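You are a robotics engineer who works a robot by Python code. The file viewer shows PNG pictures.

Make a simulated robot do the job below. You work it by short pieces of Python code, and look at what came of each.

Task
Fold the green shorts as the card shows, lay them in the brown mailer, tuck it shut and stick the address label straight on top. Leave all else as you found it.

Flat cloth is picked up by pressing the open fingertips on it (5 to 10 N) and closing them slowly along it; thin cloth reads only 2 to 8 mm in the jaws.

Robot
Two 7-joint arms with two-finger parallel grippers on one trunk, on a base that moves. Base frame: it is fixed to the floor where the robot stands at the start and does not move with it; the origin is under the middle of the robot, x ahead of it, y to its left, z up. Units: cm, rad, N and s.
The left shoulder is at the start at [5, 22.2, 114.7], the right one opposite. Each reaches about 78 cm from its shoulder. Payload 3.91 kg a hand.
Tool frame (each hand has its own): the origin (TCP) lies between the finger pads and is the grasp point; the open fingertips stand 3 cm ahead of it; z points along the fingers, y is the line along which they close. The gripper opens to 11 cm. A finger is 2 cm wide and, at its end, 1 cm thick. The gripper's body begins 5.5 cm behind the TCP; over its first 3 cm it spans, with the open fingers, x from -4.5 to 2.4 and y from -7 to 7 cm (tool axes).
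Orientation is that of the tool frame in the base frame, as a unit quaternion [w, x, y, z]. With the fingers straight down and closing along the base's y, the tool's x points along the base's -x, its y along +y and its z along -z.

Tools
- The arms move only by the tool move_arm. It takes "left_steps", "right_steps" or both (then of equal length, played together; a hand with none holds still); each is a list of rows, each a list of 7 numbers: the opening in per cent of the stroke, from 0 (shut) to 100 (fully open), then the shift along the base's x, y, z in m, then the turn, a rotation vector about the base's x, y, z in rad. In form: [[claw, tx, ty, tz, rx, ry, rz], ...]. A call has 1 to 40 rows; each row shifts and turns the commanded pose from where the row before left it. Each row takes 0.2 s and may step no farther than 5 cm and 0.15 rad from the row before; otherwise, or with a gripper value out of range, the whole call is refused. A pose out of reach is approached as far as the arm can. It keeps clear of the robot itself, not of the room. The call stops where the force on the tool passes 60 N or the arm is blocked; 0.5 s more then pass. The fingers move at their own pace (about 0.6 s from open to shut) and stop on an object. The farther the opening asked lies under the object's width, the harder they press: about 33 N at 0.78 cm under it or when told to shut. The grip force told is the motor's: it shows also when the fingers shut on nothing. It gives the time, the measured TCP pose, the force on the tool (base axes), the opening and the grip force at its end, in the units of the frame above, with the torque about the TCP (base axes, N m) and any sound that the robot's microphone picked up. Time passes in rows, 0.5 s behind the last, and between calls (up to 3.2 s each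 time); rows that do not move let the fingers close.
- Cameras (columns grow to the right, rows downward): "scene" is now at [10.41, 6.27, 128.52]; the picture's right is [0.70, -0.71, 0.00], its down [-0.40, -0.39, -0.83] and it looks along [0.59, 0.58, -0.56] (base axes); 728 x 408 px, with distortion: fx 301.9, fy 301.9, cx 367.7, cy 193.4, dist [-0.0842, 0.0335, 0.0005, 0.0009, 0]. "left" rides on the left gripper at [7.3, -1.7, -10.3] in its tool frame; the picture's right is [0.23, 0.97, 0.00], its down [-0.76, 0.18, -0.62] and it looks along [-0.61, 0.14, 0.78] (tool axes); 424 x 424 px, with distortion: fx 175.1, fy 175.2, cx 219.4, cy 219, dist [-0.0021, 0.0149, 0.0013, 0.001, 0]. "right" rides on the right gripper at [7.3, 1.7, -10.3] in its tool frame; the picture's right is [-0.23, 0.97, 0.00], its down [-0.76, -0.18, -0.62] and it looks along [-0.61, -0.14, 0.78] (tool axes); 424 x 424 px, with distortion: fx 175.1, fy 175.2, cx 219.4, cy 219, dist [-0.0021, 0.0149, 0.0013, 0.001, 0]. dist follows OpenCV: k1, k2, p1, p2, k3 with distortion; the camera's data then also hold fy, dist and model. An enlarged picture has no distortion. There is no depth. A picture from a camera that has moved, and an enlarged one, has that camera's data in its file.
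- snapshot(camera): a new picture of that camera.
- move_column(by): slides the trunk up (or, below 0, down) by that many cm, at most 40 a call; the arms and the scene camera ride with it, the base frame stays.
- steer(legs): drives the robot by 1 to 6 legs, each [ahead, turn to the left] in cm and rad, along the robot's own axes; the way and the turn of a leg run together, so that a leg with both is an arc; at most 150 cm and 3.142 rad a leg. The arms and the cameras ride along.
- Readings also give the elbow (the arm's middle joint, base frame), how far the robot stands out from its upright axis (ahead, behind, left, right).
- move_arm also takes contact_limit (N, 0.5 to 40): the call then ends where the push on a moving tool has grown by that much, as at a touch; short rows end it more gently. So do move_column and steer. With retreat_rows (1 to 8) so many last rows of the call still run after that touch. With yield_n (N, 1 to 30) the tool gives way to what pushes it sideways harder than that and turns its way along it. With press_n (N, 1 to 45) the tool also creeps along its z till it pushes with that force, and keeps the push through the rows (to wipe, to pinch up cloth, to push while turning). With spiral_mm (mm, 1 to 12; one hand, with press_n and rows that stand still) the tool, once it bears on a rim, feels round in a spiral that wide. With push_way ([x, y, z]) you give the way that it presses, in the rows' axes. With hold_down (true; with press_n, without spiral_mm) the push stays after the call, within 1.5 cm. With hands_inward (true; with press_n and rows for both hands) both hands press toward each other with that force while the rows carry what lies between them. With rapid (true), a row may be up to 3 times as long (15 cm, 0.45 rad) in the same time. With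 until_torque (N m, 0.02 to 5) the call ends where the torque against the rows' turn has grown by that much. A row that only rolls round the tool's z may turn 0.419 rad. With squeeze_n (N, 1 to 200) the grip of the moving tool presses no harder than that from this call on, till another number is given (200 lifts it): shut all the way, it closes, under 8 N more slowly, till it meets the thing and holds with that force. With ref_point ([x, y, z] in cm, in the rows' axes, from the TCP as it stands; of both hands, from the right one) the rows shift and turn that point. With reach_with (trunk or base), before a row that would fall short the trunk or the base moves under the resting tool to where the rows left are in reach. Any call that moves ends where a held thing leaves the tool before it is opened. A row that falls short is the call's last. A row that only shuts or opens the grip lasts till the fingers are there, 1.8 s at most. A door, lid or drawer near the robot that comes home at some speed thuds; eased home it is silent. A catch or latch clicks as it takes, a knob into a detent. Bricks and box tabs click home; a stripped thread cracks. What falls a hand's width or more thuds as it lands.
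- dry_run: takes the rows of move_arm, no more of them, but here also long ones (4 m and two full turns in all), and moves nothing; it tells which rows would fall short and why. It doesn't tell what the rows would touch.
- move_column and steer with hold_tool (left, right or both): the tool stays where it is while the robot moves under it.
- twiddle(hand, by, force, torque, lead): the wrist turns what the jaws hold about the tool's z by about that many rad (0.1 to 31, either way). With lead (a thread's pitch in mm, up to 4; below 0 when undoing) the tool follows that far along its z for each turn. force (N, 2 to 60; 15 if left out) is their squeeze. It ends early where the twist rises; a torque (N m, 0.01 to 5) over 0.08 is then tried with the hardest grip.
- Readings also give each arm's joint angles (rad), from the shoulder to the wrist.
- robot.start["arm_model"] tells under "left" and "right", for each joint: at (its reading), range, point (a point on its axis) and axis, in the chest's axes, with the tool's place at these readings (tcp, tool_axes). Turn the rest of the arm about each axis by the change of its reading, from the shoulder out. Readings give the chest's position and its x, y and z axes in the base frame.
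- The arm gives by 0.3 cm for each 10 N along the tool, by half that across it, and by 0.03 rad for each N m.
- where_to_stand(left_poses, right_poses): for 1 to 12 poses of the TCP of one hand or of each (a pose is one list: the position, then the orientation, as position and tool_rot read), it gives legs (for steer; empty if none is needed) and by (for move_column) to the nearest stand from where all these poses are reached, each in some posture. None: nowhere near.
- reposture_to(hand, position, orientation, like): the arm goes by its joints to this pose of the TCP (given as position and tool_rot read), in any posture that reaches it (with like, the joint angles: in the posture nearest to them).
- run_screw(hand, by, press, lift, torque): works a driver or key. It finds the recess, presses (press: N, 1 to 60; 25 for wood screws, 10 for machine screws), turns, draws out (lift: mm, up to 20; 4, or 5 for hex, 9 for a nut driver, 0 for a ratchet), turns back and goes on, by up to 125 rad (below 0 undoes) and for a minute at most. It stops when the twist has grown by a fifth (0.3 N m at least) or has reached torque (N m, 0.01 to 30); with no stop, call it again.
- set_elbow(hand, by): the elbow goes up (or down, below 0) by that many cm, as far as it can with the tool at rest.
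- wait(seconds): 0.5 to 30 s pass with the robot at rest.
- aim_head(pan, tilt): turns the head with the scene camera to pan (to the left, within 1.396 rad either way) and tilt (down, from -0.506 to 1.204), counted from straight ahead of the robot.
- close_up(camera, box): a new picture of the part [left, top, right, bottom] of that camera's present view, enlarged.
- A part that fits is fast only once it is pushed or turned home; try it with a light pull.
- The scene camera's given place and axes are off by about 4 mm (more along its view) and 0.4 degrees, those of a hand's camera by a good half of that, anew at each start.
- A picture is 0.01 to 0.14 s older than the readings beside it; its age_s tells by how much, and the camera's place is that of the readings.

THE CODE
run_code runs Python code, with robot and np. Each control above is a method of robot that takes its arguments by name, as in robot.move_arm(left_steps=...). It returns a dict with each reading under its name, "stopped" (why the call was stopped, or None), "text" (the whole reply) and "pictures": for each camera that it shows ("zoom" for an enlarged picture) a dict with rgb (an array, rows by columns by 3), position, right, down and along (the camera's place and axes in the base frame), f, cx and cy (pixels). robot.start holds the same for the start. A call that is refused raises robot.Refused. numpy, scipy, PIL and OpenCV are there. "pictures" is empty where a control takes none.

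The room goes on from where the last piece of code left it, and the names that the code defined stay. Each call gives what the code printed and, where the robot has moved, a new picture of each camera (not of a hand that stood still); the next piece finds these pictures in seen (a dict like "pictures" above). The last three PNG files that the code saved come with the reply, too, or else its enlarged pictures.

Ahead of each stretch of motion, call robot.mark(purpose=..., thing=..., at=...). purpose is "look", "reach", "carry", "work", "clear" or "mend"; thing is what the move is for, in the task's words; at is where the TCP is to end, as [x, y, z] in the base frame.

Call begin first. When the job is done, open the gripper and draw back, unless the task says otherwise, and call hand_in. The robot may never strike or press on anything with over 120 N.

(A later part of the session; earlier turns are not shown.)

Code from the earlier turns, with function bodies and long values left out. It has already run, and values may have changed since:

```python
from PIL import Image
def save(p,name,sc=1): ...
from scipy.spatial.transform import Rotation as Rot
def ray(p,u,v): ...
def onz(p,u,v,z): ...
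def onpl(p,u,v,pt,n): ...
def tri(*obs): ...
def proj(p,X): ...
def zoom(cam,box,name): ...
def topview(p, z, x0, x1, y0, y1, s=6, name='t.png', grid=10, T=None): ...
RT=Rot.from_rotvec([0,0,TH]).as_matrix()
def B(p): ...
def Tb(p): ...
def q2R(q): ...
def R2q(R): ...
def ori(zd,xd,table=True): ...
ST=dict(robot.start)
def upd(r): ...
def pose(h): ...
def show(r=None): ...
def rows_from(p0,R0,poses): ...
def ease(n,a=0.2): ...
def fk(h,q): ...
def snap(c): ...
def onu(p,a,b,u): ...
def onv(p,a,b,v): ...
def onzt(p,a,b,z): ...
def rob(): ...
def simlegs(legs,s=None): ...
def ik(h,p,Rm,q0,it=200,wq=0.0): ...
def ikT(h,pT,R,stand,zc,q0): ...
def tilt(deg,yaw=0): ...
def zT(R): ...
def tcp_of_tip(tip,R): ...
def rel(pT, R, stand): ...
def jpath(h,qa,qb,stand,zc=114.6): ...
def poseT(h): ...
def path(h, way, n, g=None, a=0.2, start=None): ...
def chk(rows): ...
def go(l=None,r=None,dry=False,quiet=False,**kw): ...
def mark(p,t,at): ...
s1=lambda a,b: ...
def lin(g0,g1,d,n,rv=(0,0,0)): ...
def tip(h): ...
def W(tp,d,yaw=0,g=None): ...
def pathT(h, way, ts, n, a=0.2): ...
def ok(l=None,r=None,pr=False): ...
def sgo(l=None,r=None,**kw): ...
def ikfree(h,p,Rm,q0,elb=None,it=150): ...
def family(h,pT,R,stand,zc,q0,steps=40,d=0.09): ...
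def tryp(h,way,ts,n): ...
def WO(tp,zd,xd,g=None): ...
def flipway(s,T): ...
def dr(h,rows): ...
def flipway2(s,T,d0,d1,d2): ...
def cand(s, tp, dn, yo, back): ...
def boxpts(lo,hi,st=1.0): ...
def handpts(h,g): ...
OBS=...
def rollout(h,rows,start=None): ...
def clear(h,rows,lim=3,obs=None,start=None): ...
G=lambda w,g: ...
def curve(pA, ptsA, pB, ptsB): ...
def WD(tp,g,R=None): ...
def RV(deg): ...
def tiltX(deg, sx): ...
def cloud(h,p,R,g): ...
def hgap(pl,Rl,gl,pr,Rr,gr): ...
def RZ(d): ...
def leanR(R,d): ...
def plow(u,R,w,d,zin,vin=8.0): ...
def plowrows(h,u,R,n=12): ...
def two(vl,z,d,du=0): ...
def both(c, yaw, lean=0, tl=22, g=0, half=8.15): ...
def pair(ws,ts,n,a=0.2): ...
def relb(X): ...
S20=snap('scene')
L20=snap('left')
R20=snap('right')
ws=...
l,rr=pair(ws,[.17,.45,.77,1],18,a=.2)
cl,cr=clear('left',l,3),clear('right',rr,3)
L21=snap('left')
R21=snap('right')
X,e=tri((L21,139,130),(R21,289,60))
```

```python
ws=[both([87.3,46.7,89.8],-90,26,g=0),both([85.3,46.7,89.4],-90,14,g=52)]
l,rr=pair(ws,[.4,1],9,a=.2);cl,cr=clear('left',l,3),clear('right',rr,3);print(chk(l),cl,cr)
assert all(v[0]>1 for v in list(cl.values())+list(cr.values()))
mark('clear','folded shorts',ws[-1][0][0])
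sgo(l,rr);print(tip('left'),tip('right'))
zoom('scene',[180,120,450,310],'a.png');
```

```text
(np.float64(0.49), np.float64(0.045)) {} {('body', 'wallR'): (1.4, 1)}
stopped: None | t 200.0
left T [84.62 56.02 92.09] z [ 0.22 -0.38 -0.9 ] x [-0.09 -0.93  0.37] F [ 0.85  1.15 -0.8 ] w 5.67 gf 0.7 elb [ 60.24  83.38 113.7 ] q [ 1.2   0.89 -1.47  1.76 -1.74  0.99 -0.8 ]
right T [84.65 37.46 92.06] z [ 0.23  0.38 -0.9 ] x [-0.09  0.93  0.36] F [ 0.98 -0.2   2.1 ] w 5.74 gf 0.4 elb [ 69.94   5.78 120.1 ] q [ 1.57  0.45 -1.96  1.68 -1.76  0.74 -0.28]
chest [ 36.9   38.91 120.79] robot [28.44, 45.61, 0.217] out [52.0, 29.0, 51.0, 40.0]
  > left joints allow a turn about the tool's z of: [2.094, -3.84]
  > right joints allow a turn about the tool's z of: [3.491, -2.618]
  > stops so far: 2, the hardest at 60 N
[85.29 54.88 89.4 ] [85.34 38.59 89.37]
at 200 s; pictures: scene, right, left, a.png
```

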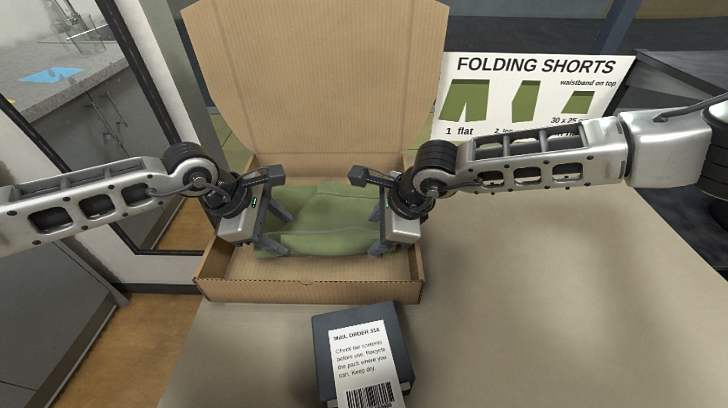

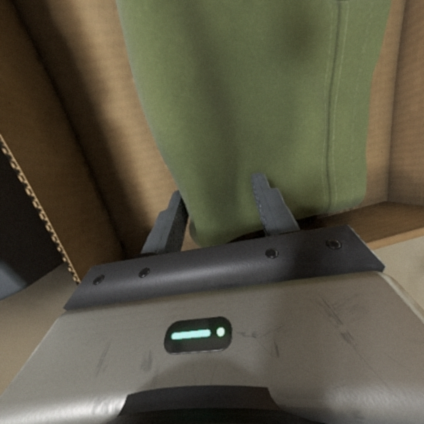

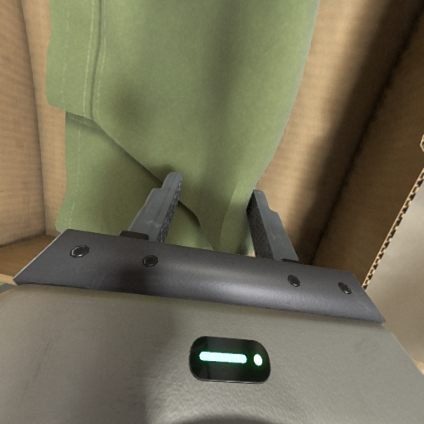

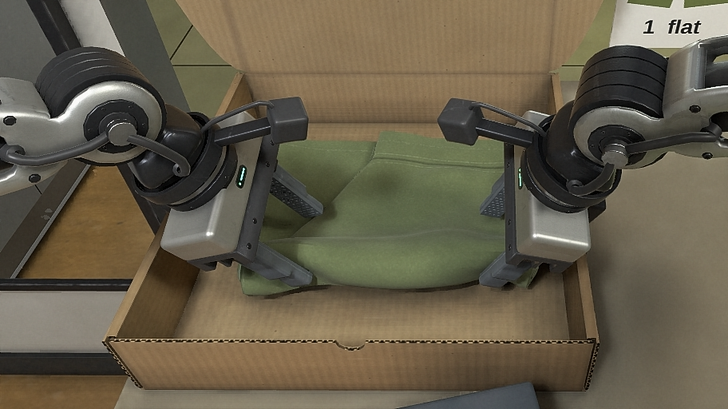

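```python
def wingpose(s,c,ang,pitch=35,depth=2.2,g=100,back=0):
    # s=+1 right wing, -1 left; c: point on the crease; ang: wing bent forward by so many degrees
    a=np.radians(ang);hd=np.array([np.sin(a),s*np.cos(a),0]);p=np.radians(pitch)
    z=hd*np.cos(p)+[0,0,-np.sin(p)];x=hd*np.sin(p)+[0,0,np.cos(p)]
    return WO(np.array(c,float)-hd*depth-z*back,z,x,g)
cR=[108.3,32.5,114];cL=[108.3,65.5,114]
ws=[both([80.3,46.7,88.9],-90,0,g=50),both([80,46.7,97],-90,0,g=50,half=9.5)]
AL=[ws[0][0],ws[1][0],wingpose(-1,[92,67,111],25,55,g=80),wingpose(-1,cL,45,35,g=100,back=8)]
AR=[ws[0][1],ws[1][1],wingpose(1,[92,30,111],25,55,g=80),wingpose(1,cR,45,35,g=100,back=8)]
ts=[.2,.38,.72,1]
l=pathT('left',AL,ts,26,a=.12);rr=pathT('right',AR,ts,26,a=.12);cl,cr=clear('left',l,3),clear('right',rr,3);print(chk(l),chk(rr),cl,cr)
print(min(hgap(*a,*b) for a,b in zip(rollout('left',l),rollout('right',rr))))
assert all(v[0]>0.9 for v in list(cl.values())+list(cr.values()))
if ok(l,rr):
    mark('reach','mailer (side wings of the lid)',AL[-1][0]);go(l,rr);print(tip('left'),tip('right'))
    S22=snap('scene');topview(S22,86.5,68,112,26,72,s=14,name='a.png',T=B,grid=5)
```

```text
(np.float64(3.21), np.float64(0.074)) (np.float64(2.84), np.float64(0.074)) {('body', 'wallF'): (2.9, 3), ('finger', 'wallF'): (1.8, 7), ('finger', 'lid'): (2.3, 26)} {('body', 'wallR'): (2.4, 1), ('body', 'wallF'): (2.9, 3), ('finger', 'wallF'): (1.8, 7), ('finger', 'lid'): (2.3, 26)}
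4.7
stopped: None | t 206.5
left T [100.44  73.43 120.28] z [ 0.58 -0.58 -0.58] x [ 0.41 -0.41  0.82] F [-1.46  1.84 -0.7 ] w 11.0 gf 0.0 elb [ 62.33  82.64 121.7 ] q [ 1.57  0.85 -1.11  0.92 -1.2   1.22 -0.78]
right T [100.33  24.57 120.22] z [ 0.57  0.58 -0.58] x [0.4  0.41 0.82] F [-1.43  0.5   0.7 ] w 11.0 gf 0.0 elb [ 65.18  -1.4  126.4 ] q [ 1.81  0.73 -1.62  1.34 -1.23  0.79 -0.24]
chest [ 36.91  38.92 120.83] robot [28.44, 45.61, 0.217] out [71.0, 29.0, 50.0, 47.0]
  > left joints allow a turn about the tool's z of: [2.269, -3.84]
  > right joints allow a turn about the tool's z of: [3.84, -2.793]
  > stops so far: 2, the hardest at 60 N
[102.17  71.69 118.55] [102.05  26.32 118.49]
at 207 s; pictures: scene, right, left, a.png
```

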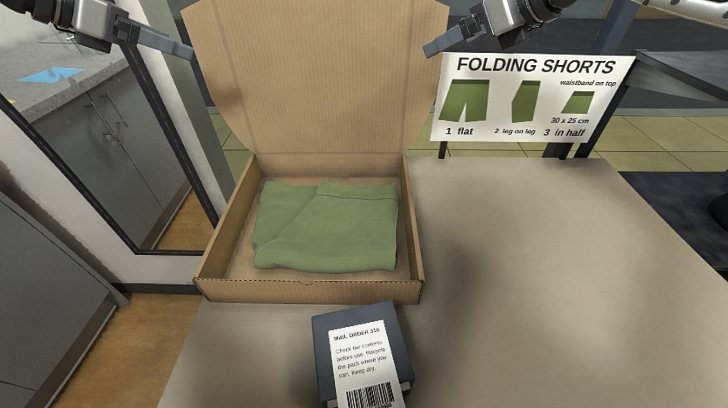

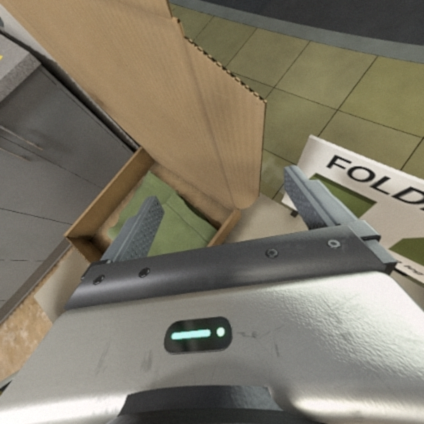

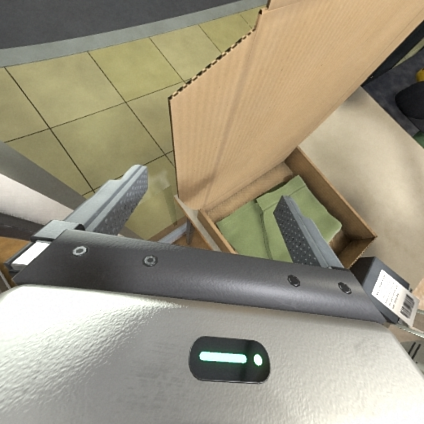

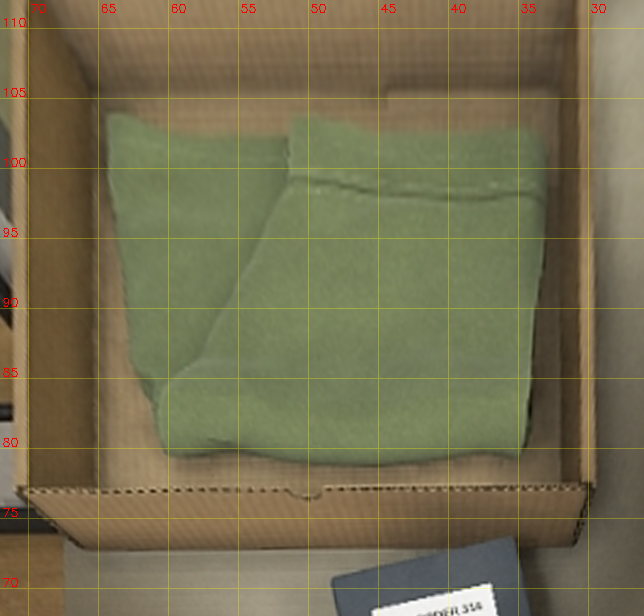

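```python
L22=snap('left');R22=snap('right')
za=zoom('scene',[220,165,430,285],'a.png')
zl_2=zoom('left',[150,0,350,200],'b.png');zr_2=zoom('right',[120,0,320,200],'c.png')
zs_2=robot.close_up(camera='scene',box=[160,0,470,175])['pictures']['zoom'];save(zs_2,'d.png')
```

```text
at 207 s; pictures: b.png, c.png, d.png
```

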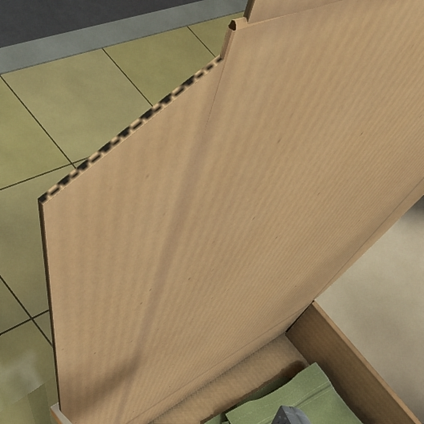

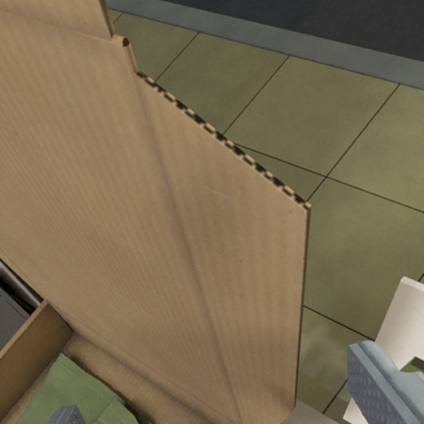

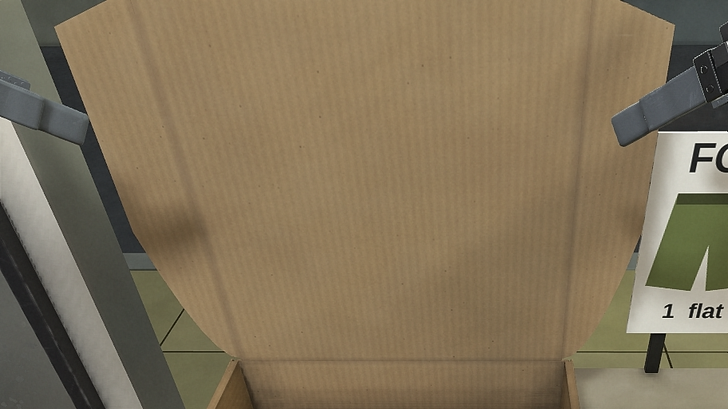

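View /workdir/runs/start0/a.png

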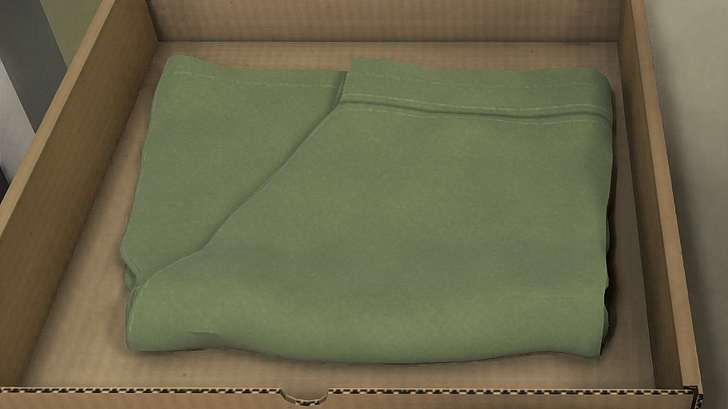

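```python
X,e=tri((zl_2,43,202),(zs_2,55,26));print('L wing corner',Tb(X),e);uL=Tb(X)[0]
X,e=tri((zr_2,306,208),(zs_2,674,26));print('R wing corner',Tb(X),e);uR=Tb(X)[0]
for u in (107.5,108.2):
    print(u,'L crease',[onu(zl_2,*a,u) for a in [(222,62),(190,200),(150,320)]],'lid corner',onu(zl_2,234,29,u),'flap',onu(zl_2,249,22,u))
    print(u,'R crease',[onu(zr_2,*a,u) for a in [(135,76),(175,190),(215,320)]],'lid corner',onu(zr_2,124,46,u),'flap',onu(zr_2,112,37,u))
    print(u,'scene',[onu(zs_2,*a,u) for a in [(131,5),(188,190),(235,358),(589,5),(579,190),(567,358),(133,228),(641,238)]])
print('hinge corners',[(Tb(X),e) for X,e in [tri((zl_2,313,302),(zs_2,569,360)),tri((zr_2,46,301),(zs_2,236,360))]])
```

```text
L wing corner [107.89  72.53 122.68] [0.27, 0.27]
R wing corner [107.71  25.81 122.62] [0.05, 0.05]
107.5 L crease [array([107.5 ,  66.61, 125.5 ]), array([107.5 ,  66.06, 121.03]), array([107.5 ,  66.21, 113.24])] lid corner [107.5   66.52 126.18] flap [107.5   65.98 126.24]
107.5 R crease [array([107.5 ,  31.91, 124.93]), array([107.5 ,  31.59, 121.38]), array([107.5 ,  31.39, 113.2 ])] lid corner [107.5   31.99 125.61] flap [107.5   32.4  125.74]
107.5 scene [array([107.5 ,  66.24, 123.88]), array([107.5 ,  66.25, 110.13]), array([107.5 ,  66.78,  92.17]), array([107.5 ,  32.33, 123.94]), array([107.5 ,  31.8 , 110.28]), array([107.5 ,  31.42,  92.45]), array([107.5 ,  72.42, 106.6 ]), array([107.5 ,  25.69, 105.88])]
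108.2 L crease [array([108.2 ,  65.73, 124.97]), array([108.2 ,  65.14, 120.14]), array([108.2 ,  65.3 , 111.73])] lid corner [108.2   65.63 125.7 ] flap [108.2   65.05 125.77]
108.2 R crease [array([108.2 ,  32.82, 124.37]), array([108.2 ,  32.48, 120.54]), array([108.2 ,  32.26, 111.7 ])] lid corner [108.2   32.91 125.1 ] flap [108.2   33.35 125.24]
108.2 scene [array([108.2 ,  66.57, 123.76]), array([108.2 ,  66.58, 109.85]), array([108.2 ,  67.11,  91.68]), array([108.2 ,  32.24, 123.83]), array([108.2 ,  31.71, 110.01]), array([108.2 ,  31.33,  91.96]), array([108.2 ,  72.82, 106.28]), array([108.2 ,  25.53, 105.55])]
hinge corners [(array([107.65,  31.13,  92.18]), [0.09, 0.09]), (array([107.38,  66.72,  92.08]), [0.09, 0.09])]
at 207 s; pictures: none, as the robot has not moved
```

```python
cR=[108.0,32.0,114];cL=[108.0,66.1,114]
AL=[wingpose(-1,cL,45,35,g=92,back=1.5),wingpose(-1,cL,45,35,g=75),wingpose(-1,cL,47,35,g=8)]
AR=[wingpose(1,cR,45,35,g=92,back=1.5),wingpose(1,cR,45,35,g=75),wingpose(1,cR,47,35,g=8)]
ts=[.3,.45,1]
l=pathT('left',AL,ts,16,a=.1);rr=pathT('right',AR,ts,16,a=.1);print(clear('left',l,2.5),clear('right',rr,2.5))
mark('work','mailer (fold the side wings in)',AL[-1][0])
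sgo(l,rr);print(tip('left'),tip('right'))
```

```text
{('finger', 'lid'): (0.0, 3), ('cam', 'lid'): (0.0, 7), ('body', 'lid'): (2.2, 7)} {('finger', 'lid'): (0.0, 3), ('cam', 'lid'): (0.0, 7), ('body', 'lid'): (2.1, 8)}
stopped: stopped in row 16 (left hand): the held thing left the tool; the commanded pose is now the measured one | t 210.1
left T [104.45  69.1  115.74] z [ 0.59 -0.56 -0.58] x [ 0.42 -0.39  0.82] F [ 1.13 -0.44  1.2 ] w 0.87 gf 6.2 elb [ 65.07  79.62 120.1 ] q [ 1.5   0.71 -1.14  0.83 -1.24  1.09 -0.78]
right T [104.56  28.91 115.79] z [ 0.6   0.56 -0.57] x [0.42 0.39 0.82] F [2.12 2.32 1.3 ] w 0.9 gf 4.0 elb [ 68.53   3.42 124.7 ] q [ 1.72  0.55 -1.64  1.15 -1.27  0.68 -0.23]
chest [ 36.88  38.91 120.83] robot [28.44, 45.61, 0.217] out [71.0, 29.0, 47.0, 42.0]
  > left joints allow a turn about the tool's z of: [2.094, -3.84]
  > right joints allow a turn about the tool's z of: [4.014, -2.793]
  > stops so far: 2, the hardest at 60 N
  > stopped in row 16 (left hand): the held thing left the tool; the commanded pose is now the measured one
[106.23  67.41 114.01] [106.36  30.6  114.07]
at 210 s; pictures: scene, right, left
```

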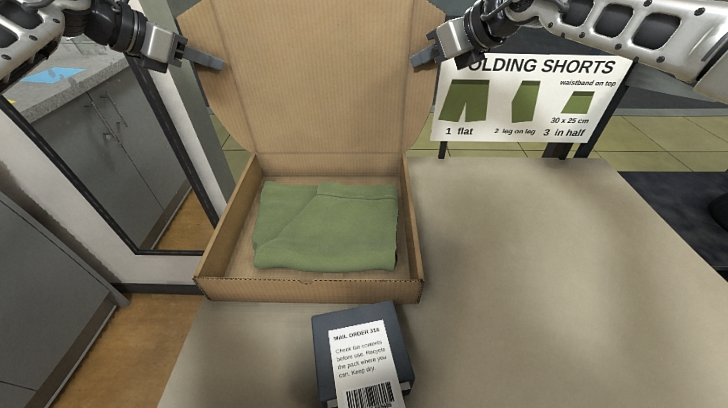

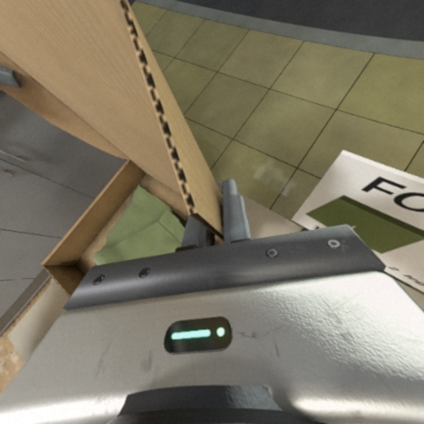

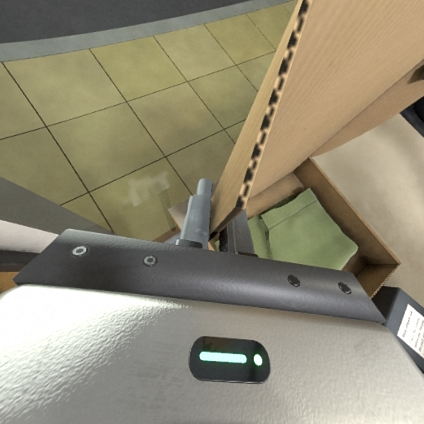

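```python
angs=[60,75,90,100,110]
AL=[wingpose(-1,cL,a,35,g=8) for a in angs];AR=[wingpose(1,cR,a,35,g=8) for a in angs]
ts=[(a-47)/63 for a in angs]
l=pathT('left',AL,ts,14,a=.15);rr=pathT('right',AR,ts,14,a=.15)
gp=min(hgap(*a,*b) for a,b in zip(rollout('left',l),rollout('right',rr)));print(chk(l),gp);assert gp>3
mark('work','mailer (fold the side wings in)',AL[-1][0])
sgo(l,rr);print(tip('left'),tip('right'))
```

```text
(np.float64(0.42), np.float64(0.09)) 8.5
stopped: None | t 213.2
left T [103.63  64.68 115.79] z [ 0.78  0.28 -0.57] x [0.53 0.2  0.82] F [-2.55  2.47  0.4 ] w 0.87 gf 1.5 elb [ 66.64  77.35 122.3 ] q [ 1.62  0.63 -1.45  1.38 -2.43  1.27  1.16]
right T [103.72  33.35 115.8 ] z [ 0.77 -0.28 -0.57] x [ 0.54 -0.2   0.82] F [ 0.81 -4.46  0.3 ] w 0.81 gf 1.1 elb [ 70.52  16.9  130.3 ] q [ 1.92  0.07 -1.98  1.1  -2.06  1.24  1.54]
chest [ 36.92  38.92 120.88] robot [28.45, 45.61, 0.217] out [70.0, 29.0, 45.0, 30.0]
  > left joints allow a turn about the tool's z of: [4.538, -2.094]
  > right joints allow a turn about the tool's z of: [1.571, -4.538]
  > stops so far: 2, the hardest at 60 N
[105.95  65.5  114.09] [106.03  32.51 114.08]
at 213 s; pictures: scene, right, left
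```

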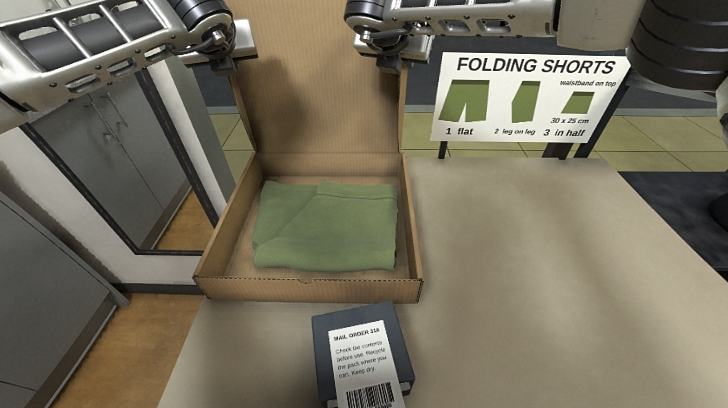

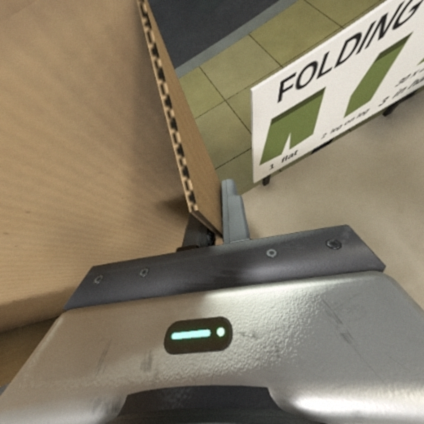

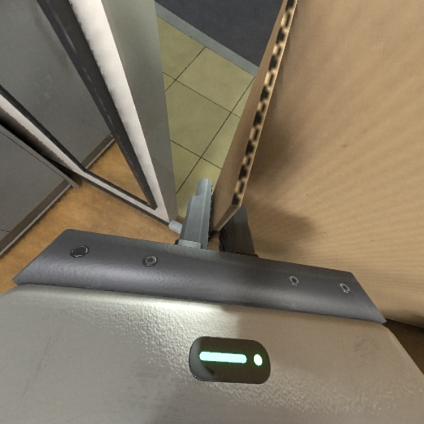

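```python
def wingang():
    out={}
    for h,c in(('left',cL),('right',cR)):
        p=snap(h);out[h]=p
    return out
rows=lin(8,75,[0,0,0],5)
mark('work','mailer (fold the side wings in)',poseT('left')[0])
go(rows,[list(x) for x in rows]);
```

```text
stopped: None | t 215.5
left T [103.66  64.53 115.72] z [ 0.77  0.28 -0.57] x [0.54 0.2  0.82] F [-0.92  2.44 -1.3 ] w 8.21 gf 0.3 elb [ 66.82  77.21 122.3 ] q [ 1.62  0.62 -1.45  1.38 -2.43  1.28  1.16]
right T [103.64  33.59 115.72] z [ 0.77 -0.28 -0.58] x [ 0.54 -0.2   0.82] F [-1.29 -1.77  0.9 ] w 8.25 gf 0.4 elb [ 70.54  17.   130.3 ] q [ 1.92  0.07 -1.98  1.09 -2.06  1.24  1.54]
chest [ 36.92  38.92 120.88] robot [28.44, 45.61, 0.217] out [72.0, 29.0, 44.0, 30.0]
  > left joints allow a turn about the tool's z of: [4.538, -2.094]
  > right joints allow a turn about the tool's z of: [1.571, -4.538]
  > stops so far: 2, the hardest at 60 N
at 216 s; pictures: scene, right, left
```

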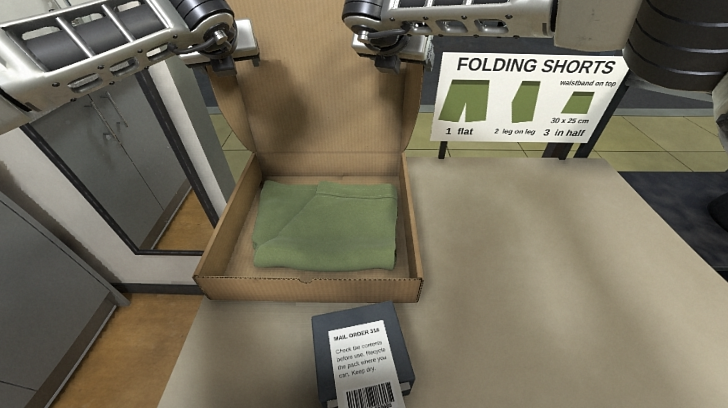

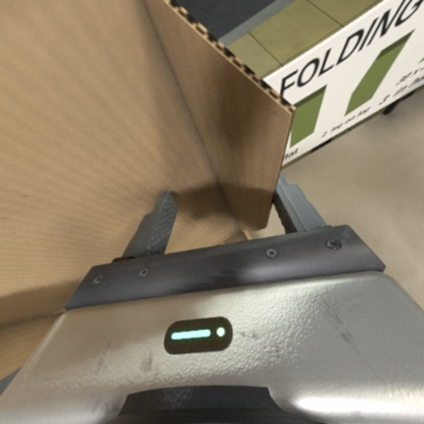

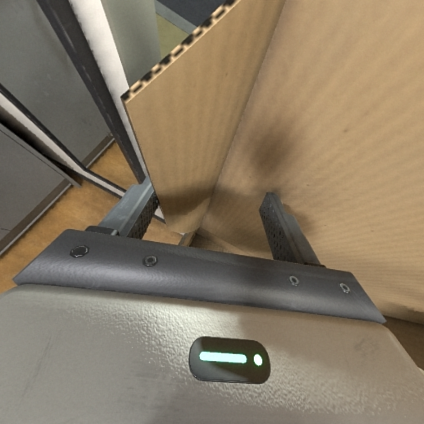

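```python
print('wing corners',onzt(seen['left'],124,99,122.6),onzt(seen['right'],294,110,122.6))
AL=[wingpose(-1,cL,92,37,depth=2.9,g=100),wingpose(-1,[108,66.1,120],80,43,depth=3.3,g=100)]
AR=[wingpose(1,cR,92,37,depth=2.9,g=100),wingpose(1,[108,32.0,120],80,43,depth=3.3,g=100)]
l=pathT('left',AL,[.4,1],9);rr=pathT('right',AR,[.4,1],9)
mark('work','mailer (hold the side wings)',AL[-1][0])
sgo(l,rr);print(tip('left'),tip('right'))
```

```text
wing corners [102.86  69.12 122.6 ] [102.91  29.71 122.6 ]
stopped: None | t 217.9
left T [102.55  67.08 122.03] z [ 0.72 -0.12 -0.68] x [ 0.67 -0.12  0.73] F [-0.28  1.59 -0.7 ] w 11.0 gf 0.1 elb [ 64.01  80.45 125.1 ] q [ 1.74  0.76 -1.36  1.24 -1.81  1.13  0.33]
right T [102.61  31.09 122.09] z [ 0.72  0.13 -0.68] x [0.67 0.12 0.74] F [0.51 0.51 0.7 ] w 11.0 gf 0.0 elb [ 68.35   8.46 132.7 ] q [ 2.01  0.36 -1.83  1.23 -1.72  0.99  0.83]
chest [ 36.92  38.92 120.88] robot [28.44, 45.61, 0.217] out [70.0, 29.0, 48.0, 38.0]
  > left joints allow a turn about the tool's z of: [3.316, -2.618]
  > right joints allow a turn about the tool's z of: [2.269, -3.84]
  > stops so far: 2, the hardest at 60 N
[104.72  66.71 119.99] [104.78  31.48 120.06]
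at 218 s; pictures: scene, right, left
```

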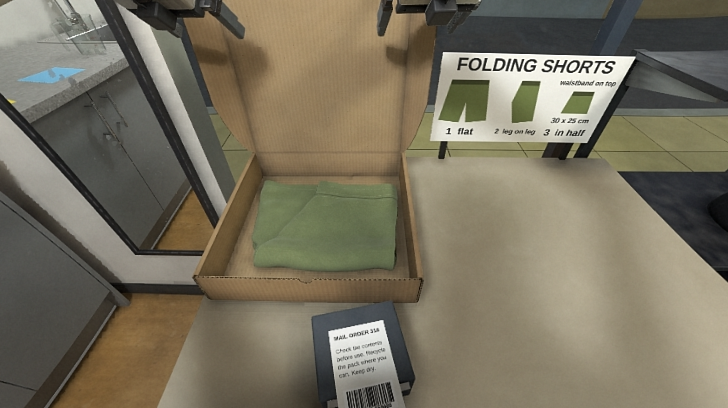

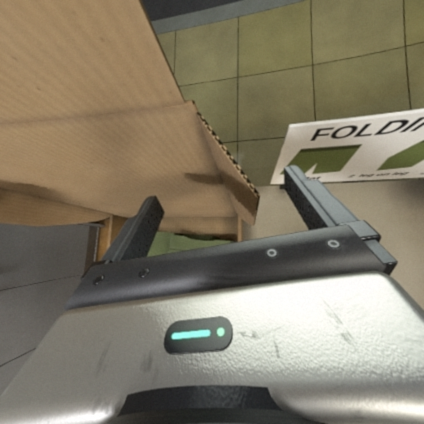

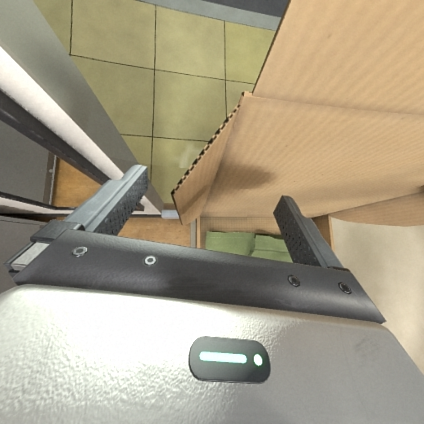

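```python
L23=snap('left');R23=snap('right');S23=snap('scene')
a,b=onzt(L23,173,194,122.6),onzt(L23,244,96,125.4);print('L',a,b,np.degrees(np.arctan2(b[0]-a[0],a[1]-b[1])))
a,b=onzt(R23,258,195,122.6),onzt(R23,194,103,125.4);print('R',a,b,np.degrees(np.arctan2(b[0]-a[0],b[1]-a[1])))
topview(S23,92.0,68,112,25,73,s=14,name='a.png',T=B,grid=5)
def frontcorners(S_):
    pass
HU,HZ=107.8,92.1;VR,VL=32.1,66.2
def lidax(al):
    a=np.radians(al);return np.array([-np.cos(a),0,np.sin(a)]),np.array([-np.sin(a),0,-np.cos(a)])
def lidpt(al,s,v,d):
    l_,n_=lidax(al);return np.array([HU,v,HZ])+l_*s+n_*d
def fork(sg,al,beta,ang,s=28,d=2.4,g=7):
    # fingers lie in the wing's plane; beta: angle of the fingers against the lid's plane
    l_,n_=lidax(al);a=np.radians(ang);b=np.radians(beta)
    w=n_*np.sin(a)-sg*np.array([0,1,0])*np.cos(a)      # from crease toward the wing's edge
    z=-l_*np.cos(b)-w*np.sin(b);x=l_*np.sin(b)-w*np.cos(b)
    return WO(lidpt(al,s,VR if sg>0 else VL,0)+w*d,z,x,g)
def lidgap(h,p,R,g,al,flap=0):
    l_,n_=lidax(al);M=RT.T@R.as_matrix();out={}
    f=np.radians(flap);fl=l_*np.cos(f)+n_*np.sin(f);fn=n_*np.cos(f)-l_*np.sin(f)
    for pn,P in handpts(h,g).items():
        Q=P@M.T+p-[HU,0,HZ];C=np.stack([Q@l_,Q[:,1],Q@n_],1)
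        d1=np.linalg.norm(np.maximum(np.maximum([0,VR,-.35]-C,C-[33.4,VL,0]),0),axis=1).min()
        Q2=Q-l_*33.4;C=np.stack([Q2@fl,Q2[:,1],Q2@fn],1)
        d2=np.linalg.norm(np.maximum(np.maximum([0,VR+.5,-.35]-C,C-[6.9,VL-.5,0]),0),axis=1).min()
        out[pn]=(round(float(d1),1),round(float(d2),1))
    return out
OB2={k:v for k,v in OBS.items() if k!='lid'}
prof=[(90,45),(75,38),(60,31),(45,23),(33,16),(23,10)]
for al,be in prof:
    w=fork(1,al,be,103);print(al,w[0],zT(w[1]),lidgap('right',*w,al))
AL=[fork(-1,90,45,103)]+[fork(-1,al,be,103) for al,be in prof[1:]];AR=[fork(1,90,45,103)]+[fork(1,al,be,103) for al,be in prof[1:]]
ts=[.2,.38,.56,.74,.88,1]
l=pathT('left',AL,ts,36);rr=pathT('right',AR,ts,36);print(dr('left',l));print(dr('right',rr));print(clear('left',l,3,OB2),clear('right',rr,3,OB2))
```

```text
L [103.68  70.29 122.6 ] [109.03  66.05 125.4 ] 51.66646600497603
R [103.7   28.36 122.6 ] [108.72  32.19 125.4 ] 52.60785237907387
90 [103.39  33.12 122.22] [ 0.69 -0.16 -0.71] {'finger': (1.3, 4.1), 'body': (5.5, 5.0), 'cam': (9.3, 4.5), 'wrist': (12.0, 8.9)}
75 [ 95.94  33.06 120.36] [ 0.78 -0.14 -0.61] {'finger': (1.3, 3.7), 'body': (4.9, 4.0), 'cam': (8.7, 3.3), 'wrist': (11.5, 7.5)}
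60 [ 89.19  32.99 116.65] [ 0.86 -0.12 -0.49] {'finger': (1.2, 3.3), 'body': (4.3, 3.0), 'cam': (8.2, 2.3), 'wrist': (11.0, 6.1)}
45 [ 83.59  32.9  111.39] [ 0.92 -0.09 -0.38] {'finger': (1.1, 2.8), 'body': (3.8, 1.8), 'cam': (7.6, 1.3), 'wrist': (10.5, 4.6)}
33 [ 80.19  32.83 106.28] [ 0.95 -0.06 -0.3 ] {'finger': (1.1, 2.2), 'body': (3.5, 0.8), 'cam': (7.3, 0.6), 'wrist': (10.2, 3.6)}
23 [ 78.19  32.76 101.58] [ 0.97 -0.04 -0.23] {'finger': (1.1, 1.7), 'body': (3.3, 0.0), 'cam': (7.0, 0.5), 'wrist': (9.9, 3.2)}
left hand would fall short: row 27, 28, 29, 30, 31, 32, 33, 34, 36 (row 27: joint 5 at its end (1 is at the shoulder)
OK
{} {}
at 218 s; pictures: scene, a.png
```

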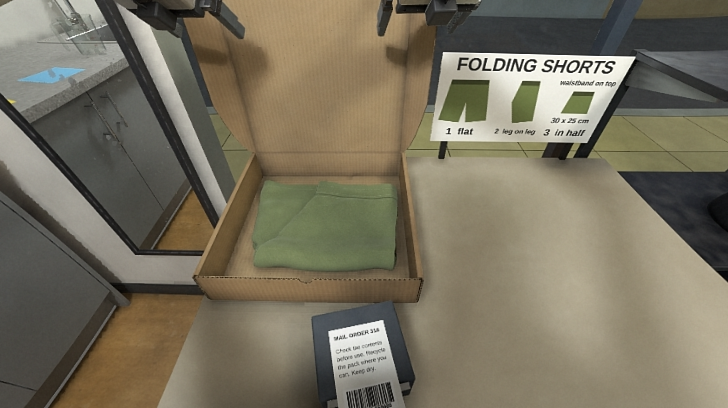

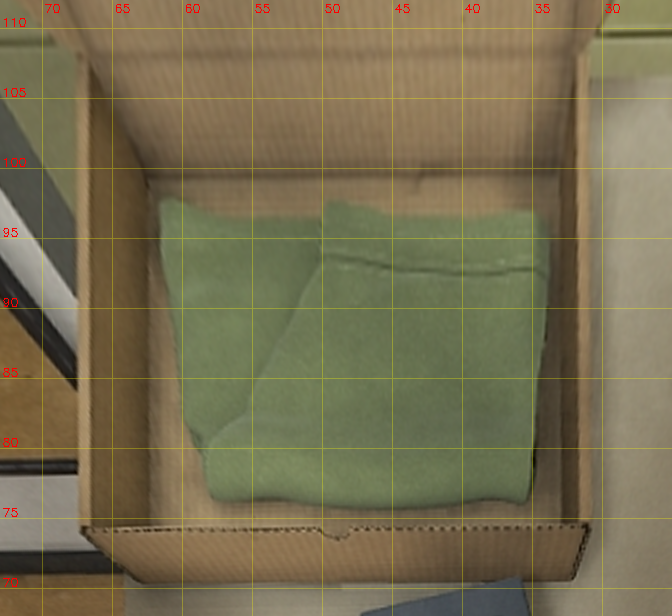

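```python
HU=108.1;VR,VL=32.15,66.25
for k in('wallR','wallL','wallF','wallB'):
    lo,hi=OBS[k];OBS[k]=([lo[0]+.5,lo[1]+.15,lo[2]],[hi[0]+.5,hi[1]+.15,hi[2]])
OB2={k:v for k,v in OBS.items() if k!='lid'}
w=fork(-1,24,11,101,d=3.2);print(lidgap('left',*w,24),zT(w[1]))
for zc in(120.8,110):
    print('zc',zc)
    for q,e,m in family('left',w[0],w[1],rob(),zc,[1.6,.5,-2.0,2.2,-2.6,1.4,2.0],steps=24,d=.12)[::4]: print('  ',q,e,round(m,2))
```

```text
{'finger': (1.9, 2.6), 'body': (3.6, 1.1), 'cam': (7.1, 0.2), 'wrist': (10.2, 3.4)} [ 0.97  0.04 -0.23]
zc 120.8
   [-0.13  1.08 -0.45  2.44 -3.59  0.99  1.56] [ 41.4   87.05 106.02] -0.73
   [ 0.12  1.23 -0.76  2.44 -3.63  1.08  1.75] [ 44.33  88.81 109.92] -0.77
   [ 0.43  1.3  -1.1   2.44 -3.64  1.13  1.86] [ 46.34  89.43 112.45] -0.78
   [ 0.75  1.33 -1.44  2.44 -3.65  1.18  1.95] [ 47.88  89.64 114.33] -0.79
   [ 1.07  1.33 -1.78  2.44 -3.65  1.21  2.02] [ 49.33  89.63 116.05] -0.79
   [ 1.39  1.29 -2.13  2.44 -3.65  1.26  2.1 ] [ 51.01  89.4  117.98] -0.79
   [ 1.69  1.21 -2.47  2.44 -3.64  1.32  2.22] [ 53.42  88.65 120.65] -0.78
   [ 1.93  1.03 -2.76  2.44 -3.61  1.42  2.42] [ 57.25  86.41 124.65] -0.75
   [ 2.05  0.75 -2.98  2.44 -3.54  1.54  2.68] [ 62.05  81.46 129.13] -0.68
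   [ 2.08  0.44 -3.12  2.44 -3.43  1.65  2.98] [ 66.14  74.2  132.2 ] -0.57
   [ 2.07  0.14 -3.25  2.44 -3.29  1.72  3.29] [ 68.64  65.75 133.11] -0.68
   [ 2.02 -0.16 -3.37  2.44 -3.14  1.74  3.61] [ 69.3   57.14 131.8 ] -0.8
zc 110
   [ 0.12  1.17 -0.26  2.62 -3.08  1.21  1.35] [44.86 88.38 98.2 ] -0.22
   [ 0.36  1.35 -0.55  2.62 -3.12  1.2   1.56] [ 45.81  89.97 103.43] -0.25
   [ 0.68  1.41 -0.89  2.62 -3.13  1.2   1.66] [ 46.35  90.36 105.98] -0.27
   [ 1.    1.44 -1.23  2.62 -3.14  1.2   1.71] [ 46.69  90.47 107.49] -0.28
   [ 1.34  1.45 -1.58  2.62 -3.15  1.2   1.76] [ 46.98  90.5  108.69] -0.29
   [ 1.67  1.44 -1.92  2.62 -3.16  1.2   1.81] [ 47.27  90.48 109.88] -0.3
   [ 2.    1.41 -2.26  2.62 -3.17  1.2   1.87] [ 47.66  90.37 111.4 ] -0.31
   [ 2.31  1.34 -2.6   2.62 -3.18  1.21  1.97] [ 48.36  89.99 113.96] -0.32
   [ 2.55  1.16 -2.89  2.62 -3.22  1.22  2.18] [ 49.95  88.37 119.12] -0.35
   [ 2.64  0.87 -3.06  2.62 -3.26  1.25  2.5 ] [ 52.51  83.99 125.96] -0.5
   [ 2.65  0.56 -3.17  2.62 -3.29  1.29  2.84] [ 55.25  77.07 131.38] -0.61
   [ 2.63  0.23 -3.27  2.62 -3.31  1.34  3.17] [ 57.7   68.49 134.19] -0.7
at 218 s; pictures: none, as the robot has not moved
```

```python
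def best(h,w,stand,zc,q0):
    F=family(h,w[0],w[1],stand,zc,q0,steps=24,d=.12)
    if not F: return 'unreachable'
    g=[f for f in F if f[2]>0]
    if not g: return 'none %.2f'%max(f[2] for f in F)
    b=max(g,key=lambda f:f[2]);return 'elbz %.0f..%.0f best m%.2f elb %s q %s'%(min(f[1][2] for f in g),max(f[1][2] for f in g),b[2],b[1].round(),b[0])
q0=[1.6,.5,-2.0,1.8,-2.4,1.2,1.6]
for uu in (26,21):
  for zc in (120.8,114,108):
    for h,sg in(('left',-1),('right',1)):
        print(uu,zc,h,best(h,fork(sg,24,11,101,d=3.2),(uu,38.9,0.01),zc,q0))
```

```text
26 120.8 left none -0.40
26 120.8 right elbz 128..130 best m0.04 elb [ 60.  16. 129.] q [ 1.9   0.06 -2.49  1.94 -2.82  1.48  2.7 ]
26 114 left none -0.23
26 114 right elbz 122..130 best m0.15 elb [ 58.  15. 127.] q [ 2.09  0.12 -2.42  2.03 -2.7   1.41  2.62]
26 108 left none -0.09
26 108 right elbz 113..130 best m0.25 elb [ 56.  12. 124.] q [ 2.2   0.23 -2.3   2.07 -2.61  1.37  2.45]
21 120.8 left none -0.33
21 120.8 right elbz 128..128 best m0.04 elb [ 55.  16. 128.] q [ 1.88  0.06 -2.51  1.75 -2.83  1.31  2.66]
21 114 left none -0.21
21 114 right elbz 121..129 best m0.12 elb [ 53.  15. 127.] q [ 2.06  0.12 -2.45  1.85 -2.72  1.26  2.57]
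21 108 left none -0.08
21 108 right elbz 113..127 best m0.23 elb [ 52.  12. 123.] q [ 2.16  0.21 -2.33  1.88 -2.63  1.23  2.4 ]
at 218 s; pictures: none, as the robot has not moved
```

```python
prof=[(90,45),(78,40),(66,34),(55,28)]
AL=[fork(-1,90,46,88,d=3.2,g=50)]+[fork(-1,al,be,102,d=3.1) for al,be in prof];AR=[fork(1,90,46,88,d=3.2,g=50)]+[fork(1,al,be,102,d=3.1) for al,be in prof]
l1=pathT('left',AL[:2],[.45,1],9,a=.1);r1=pathT('right',AR[:2],[.45,1],9,a=.1)
mark('work','mailer (fold the side wings in)',AL[1][0])
res=sgo(l1,r1,quiet=True);print(tip('left'),tip('right'),ST['left_width'],ST['right_width'],ST['left_finger_force'],ST['right_finger_force'])
l=pathT('left',AL[2:],[.34,.68,1],14);rr=pathT('right',AR[2:],[.34,.68,1],14);print(chk(l))
mark('work','mailer (lower the lid)',AL[-1][0])
sgo(l,rr);print(tip('left'),tip('right'))
```

```text
[105.06  65.66 120.14] [105.05  32.68 120.11] 0.74 0.87 1.7 0.8
(np.float64(1.52), np.float64(0.031))
stopped: None | t 223.2
left T [ 86.92  65.31 114.67] z [ 0.88  0.1  -0.47] x [0.44 0.19 0.88] F [-2.38  4.78 -1.1 ] w 0.74 gf 1.0 elb [ 54.94  87.86 121.4 ] q [ 1.61  1.16 -1.5   2.25 -2.53  1.27  1.47]
right T [ 86.93  33.09 114.65] z [ 0.88 -0.1  -0.47] x [ 0.45 -0.19  0.88] F [ 0.57 -2.16  2.2 ] w 0.87 gf 0.8 elb [ 66.75   9.1  135.9 ] q [ 2.15  0.33 -2.06  2.06 -2.28  1.4   2.15]
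chest [ 36.91  38.92 120.83] robot [28.44, 45.61, 0.217] out [54.0, 29.0, 55.0, 37.0]
  > left joints allow a turn about the tool's z of: [4.887, -2.269]
  > right joints allow a turn about the tool's z of: [1.571, -5.585]
  > stops so far: 2, the hardest at 60 N
[ 89.55  65.6  113.27] [ 89.56  32.79 113.24]
at 223 s; pictures: scene, right, left
```

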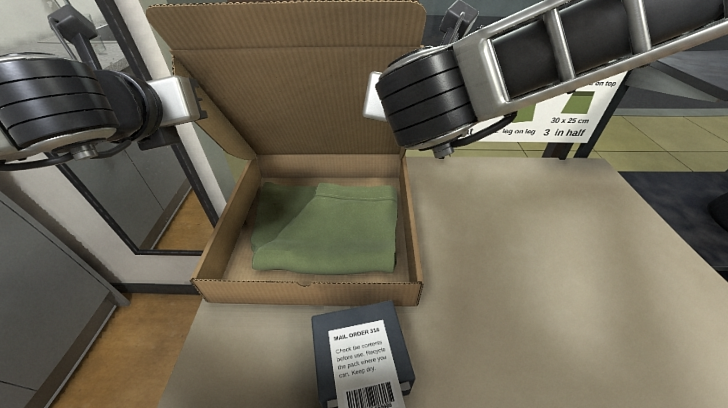

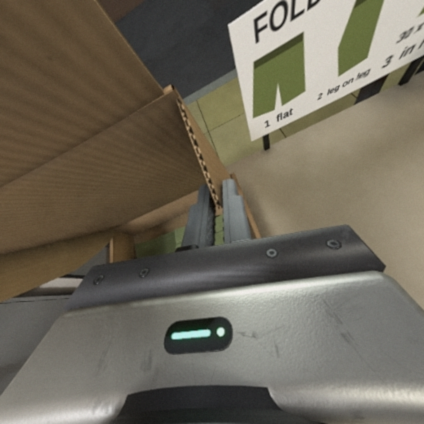

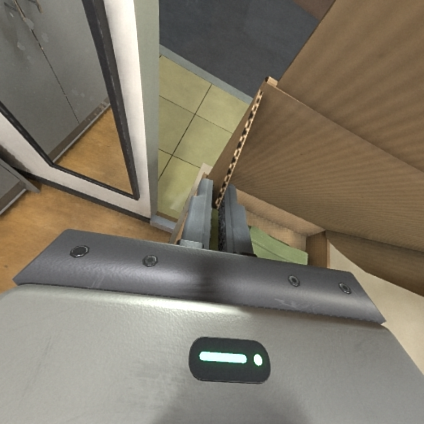

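```python
L24=snap('left');R24=snap('right');S24=snap('scene')
def alpha_from(p,a,b,v,s=33.4):
    X=onv(p,a,b,v);return X,round(float(np.degrees(np.arctan2(X[2]-HZ,HU-X[0]))),1),round(float(np.hypot(X[2]-HZ,HU-X[0])),1)
print('lid corner L',alpha_from(S24,175,49,66.3),'R',alpha_from(S24,421,46,32.1))
print('front corners',onzt(S24,191,280,92),onzt(S24,423,282,92),'| before',onzt(S23,192,277,92),onzt(S23,423,279,92))
for al in (45,38,32,27):
    o=[]
    for be,an in((20,100),(14,98),(10,96),(8,93)):
        o.append((be,an,dr('left',pathT('left',[fork(-1,(al+55)/2,(be+28)/2,an,d=3.3),fork(-1,al,be,an,d=3.5)],[.5,1],12))[:2]))
    print(al,o)
zoom('scene',[170,110,330,250],'a.png');
```

```text
lid corner L (array([ 91.96,  66.3 , 120.72]), 60.6, 32.9) R (array([ 93.79,  32.1 , 120.23]), 63.0, 31.6)
front corners [73.4  67.17 92.  ] [73.8  30.84 92.  ] | before [73.96 67.26 92.  ] [74.36 30.77 92.  ]
45 [(20, 100, 'OK'), (14, 98, 'OK'), (10, 96, 'OK'), (8, 93, 'OK')]
38 [(20, 100, 'le'), (14, 98, 'le'), (10, 96, 'OK'), (8, 93, 'OK')]
32 [(20, 100, 'le'), (14, 98, 'le'), (10, 96, 'le'), (8, 93, 'le')]
27 [(20, 100, 'le'), (14, 98, 'le'), (10, 96, 'le'), (8, 93, 'le')]
at 223 s; pictures: scene, a.png
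```

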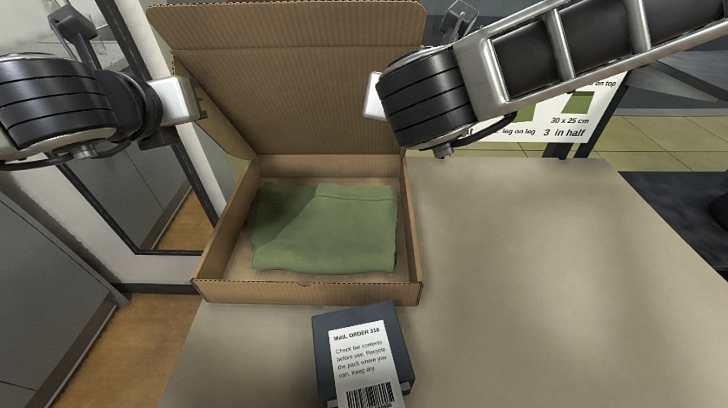

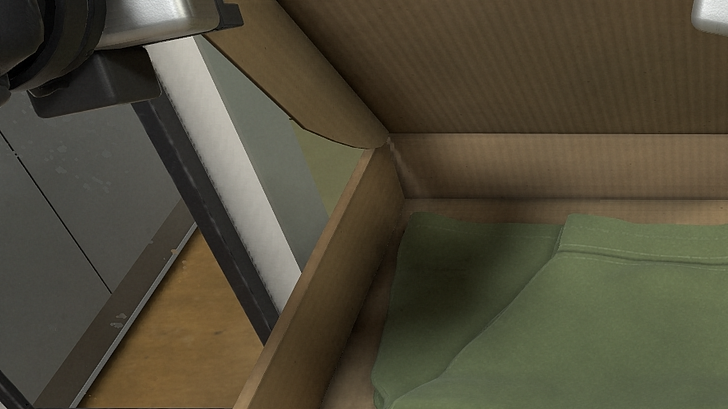

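```python
za=zoom('left',[160,60,320,260],'a.png');zb_=zoom('right',[130,60,290,260],'b.png');zc_=zoom('scene',[130,0,450,180],'c.png')
```

```text
at 223 s; pictures: a.png, b.png, c.png
```

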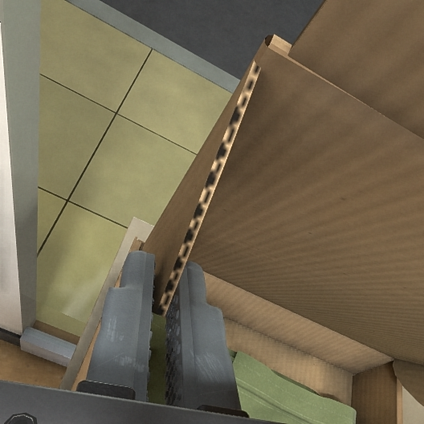

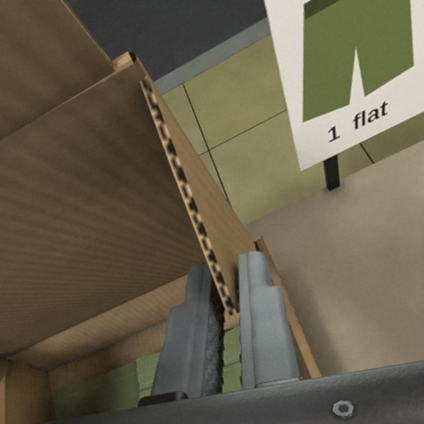

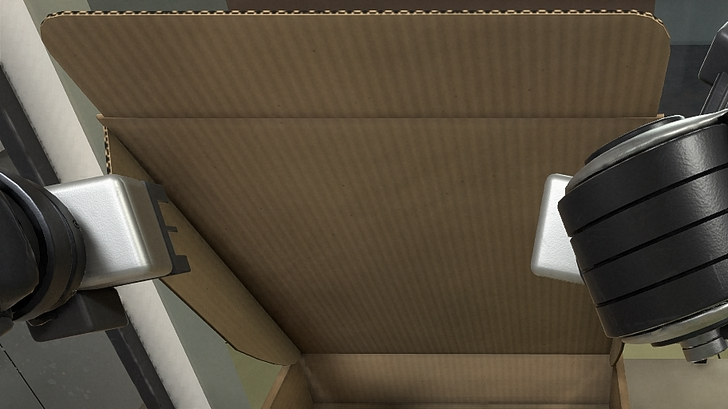

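```python
HU=107.6
def alp(X): return round(float(np.degrees(np.arctan2(X[2]-HZ,HU-X[0]))),1),round(float(np.hypot(X[2]-HZ,HU-X[0])),1)
X,e=tri((za,272,38),(zc_,97,116));print('L lid corner',Tb(X),e,alp(Tb(X)))
X,e=tri((zb_,131,55),(zc_,664,116));print('R lid corner',Tb(X),e,alp(Tb(X)))
def intool(h,X):
    p,R=pose(h);return R.inv().apply(np.array(X)-p)
for h,z_,a in(('left',za,(161,316)),('right',zb_,(233,325))):
    o,d=ray(z_,*a);p,R=pose(h);y=R.apply([0,1,0])
    for yy in(-.2,0,.2):
        X=o+d*((p+y*yy-o)@y)/(d@y);print(h,intool(h,X),Tb(X),alp(Tb(X)))
```

```text
L lid corner [ 90.77  66.32 121.23] [0.25, 0.25] (60.0, 33.6)
R lid corner [ 90.78  32.23 121.13] [0.05, 0.05] (59.9, 33.5)
left [-0.07 -0.2   0.42] [ 87.21  65.54 114.39] (47.6, 30.2)
left [-1.08  0.    1.87] [ 88.08  65.29 112.85] (46.7, 28.5)
left [-2.1   0.2   3.33] [ 88.95  65.04 111.31] (45.8, 26.8)
right [-0.89 -0.2   1.09] [ 87.52  33.34 113.39] (46.7, 29.3)
right [-0.01 -0.   -0.12] [ 86.82  33.1  114.7 ] (47.4, 30.7)
right [ 0.86  0.2  -1.33] [ 86.11  32.86 116.01] (48.0, 32.1)
at 223 s; pictures: none, as the robot has not moved
```

```python
def lidco(P,al):
    l_,n_=lidax(al);Q=np.array(P)-[HU,0,HZ];return Q@l_,Q[1],Q@n_
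def follow(h,al0,al1,dpitch,n,g,piv=1.5,a=0.2,dv=0):
    # carry the pinch point round the hinge from al0 to al1; the hand pitches up by dpitch only
    p,R=poseT(h);c=p+zT(R)*piv;s,v,d=lidco(c,al0);ps=[]
    for k in ease(n,a):
        Rk=Rot.from_rotvec(B([0,-np.radians(dpitch)*k,0]))*R
        ck=lidpt(al0+(al1-al0)*k,s,v+dv*k,d);ps.append((g,B(ck-zT(Rk)*piv),Rk))
    return rows_from(B(p),R,ps)
for h in('left','right'):
    p,R=poseT(h);print(h,np.round(lidco(p+zT(R)*1.5,60),1))
pin=lin(1.5,1.5,[0,0,0],3)
mark('work','mailer (lower the lid)',poseT('right')[0])
go(pin,[list(x) for x in pin],squeeze_n=12)
l=follow('left',60,44,-2,10,1.5);rr=follow('right',60,44,3,10,1.5)
p,R,_=rollout('left',l)[-1];print(zT(R),lidgap('left',p,R,1.5,44))
sgo(l,rr);print(tip('left'),tip('right'))
```

```text
left [28.6 65.5  5.8]
right [28.6 32.9  5.8]
stopped: None | t 224.3
left T [ 86.9   65.19 114.68] z [ 0.88  0.09 -0.47] x [0.45 0.17 0.88] F [-1.81 -0.85  0.2 ] w 0.34 gf 15.6 elb [ 54.94  87.86 121.5 ] q [ 1.61  1.16 -1.51  2.25 -2.53  1.26  1.45]
right T [ 86.91  33.33 114.62] z [ 0.88 -0.09 -0.47] x [ 0.45 -0.17  0.88] F [0.79 3.31 0.3 ] w 0.28 gf 33.3 elb [ 66.77   9.2  135.9 ] q [ 2.15  0.33 -2.06  2.06 -2.29  1.4   2.14]
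chest [ 36.91  38.95 120.83] robot [28.44, 45.61, 0.217] out [54.0, 29.0, 55.0, 36.0]
  > left joints allow a turn about the tool's z of: [4.887, -2.269]
  > right joints allow a turn about the tool's z of: [1.571, -5.585]
  > stops so far: 2, the hardest at 60 N
[ 0.86  0.09 -0.5 ] {'finger': (4.3, 5.5), 'body': (4.6, 3.9), 'cam': (7.0, 0.5), 'wrist': (10.1, 4.9)}
stopped: None | t 227.1
left T [ 81.49  65.18 108.57] z [ 0.87  0.08 -0.48] x [0.46 0.18 0.87] F [-2.64  1.06  1.5 ] w 0.4 gf 13.9 elb [ 51.75  89.23 119.4 ] q [ 1.44  1.28 -1.57  2.45 -2.76  1.27  1.61]
right T [ 81.48  33.22 108.49] z [ 0.91 -0.08 -0.4 ] x [ 0.38 -0.18  0.91] F [-1.31  0.58  5.6 ] w 0.37 gf 12.7 elb [ 68.95  11.81 133.  ] q [ 2.04  0.24 -2.16  2.25 -2.49  1.6   2.44]
chest [ 36.83  38.92 120.83] robot [28.44, 45.61, 0.217] out [48.0, 29.0, 56.0, 35.0]
  > left joints allow a turn about the tool's z of: [4.887, -1.571]
  > right joints allow a turn about the tool's z of: [1.047, -2.618]
  > stops so far: 2, the hardest at 60 N
[ 84.12  65.42 107.14] [ 84.22  32.98 107.28]
at 227 s; pictures: scene, right, left
```

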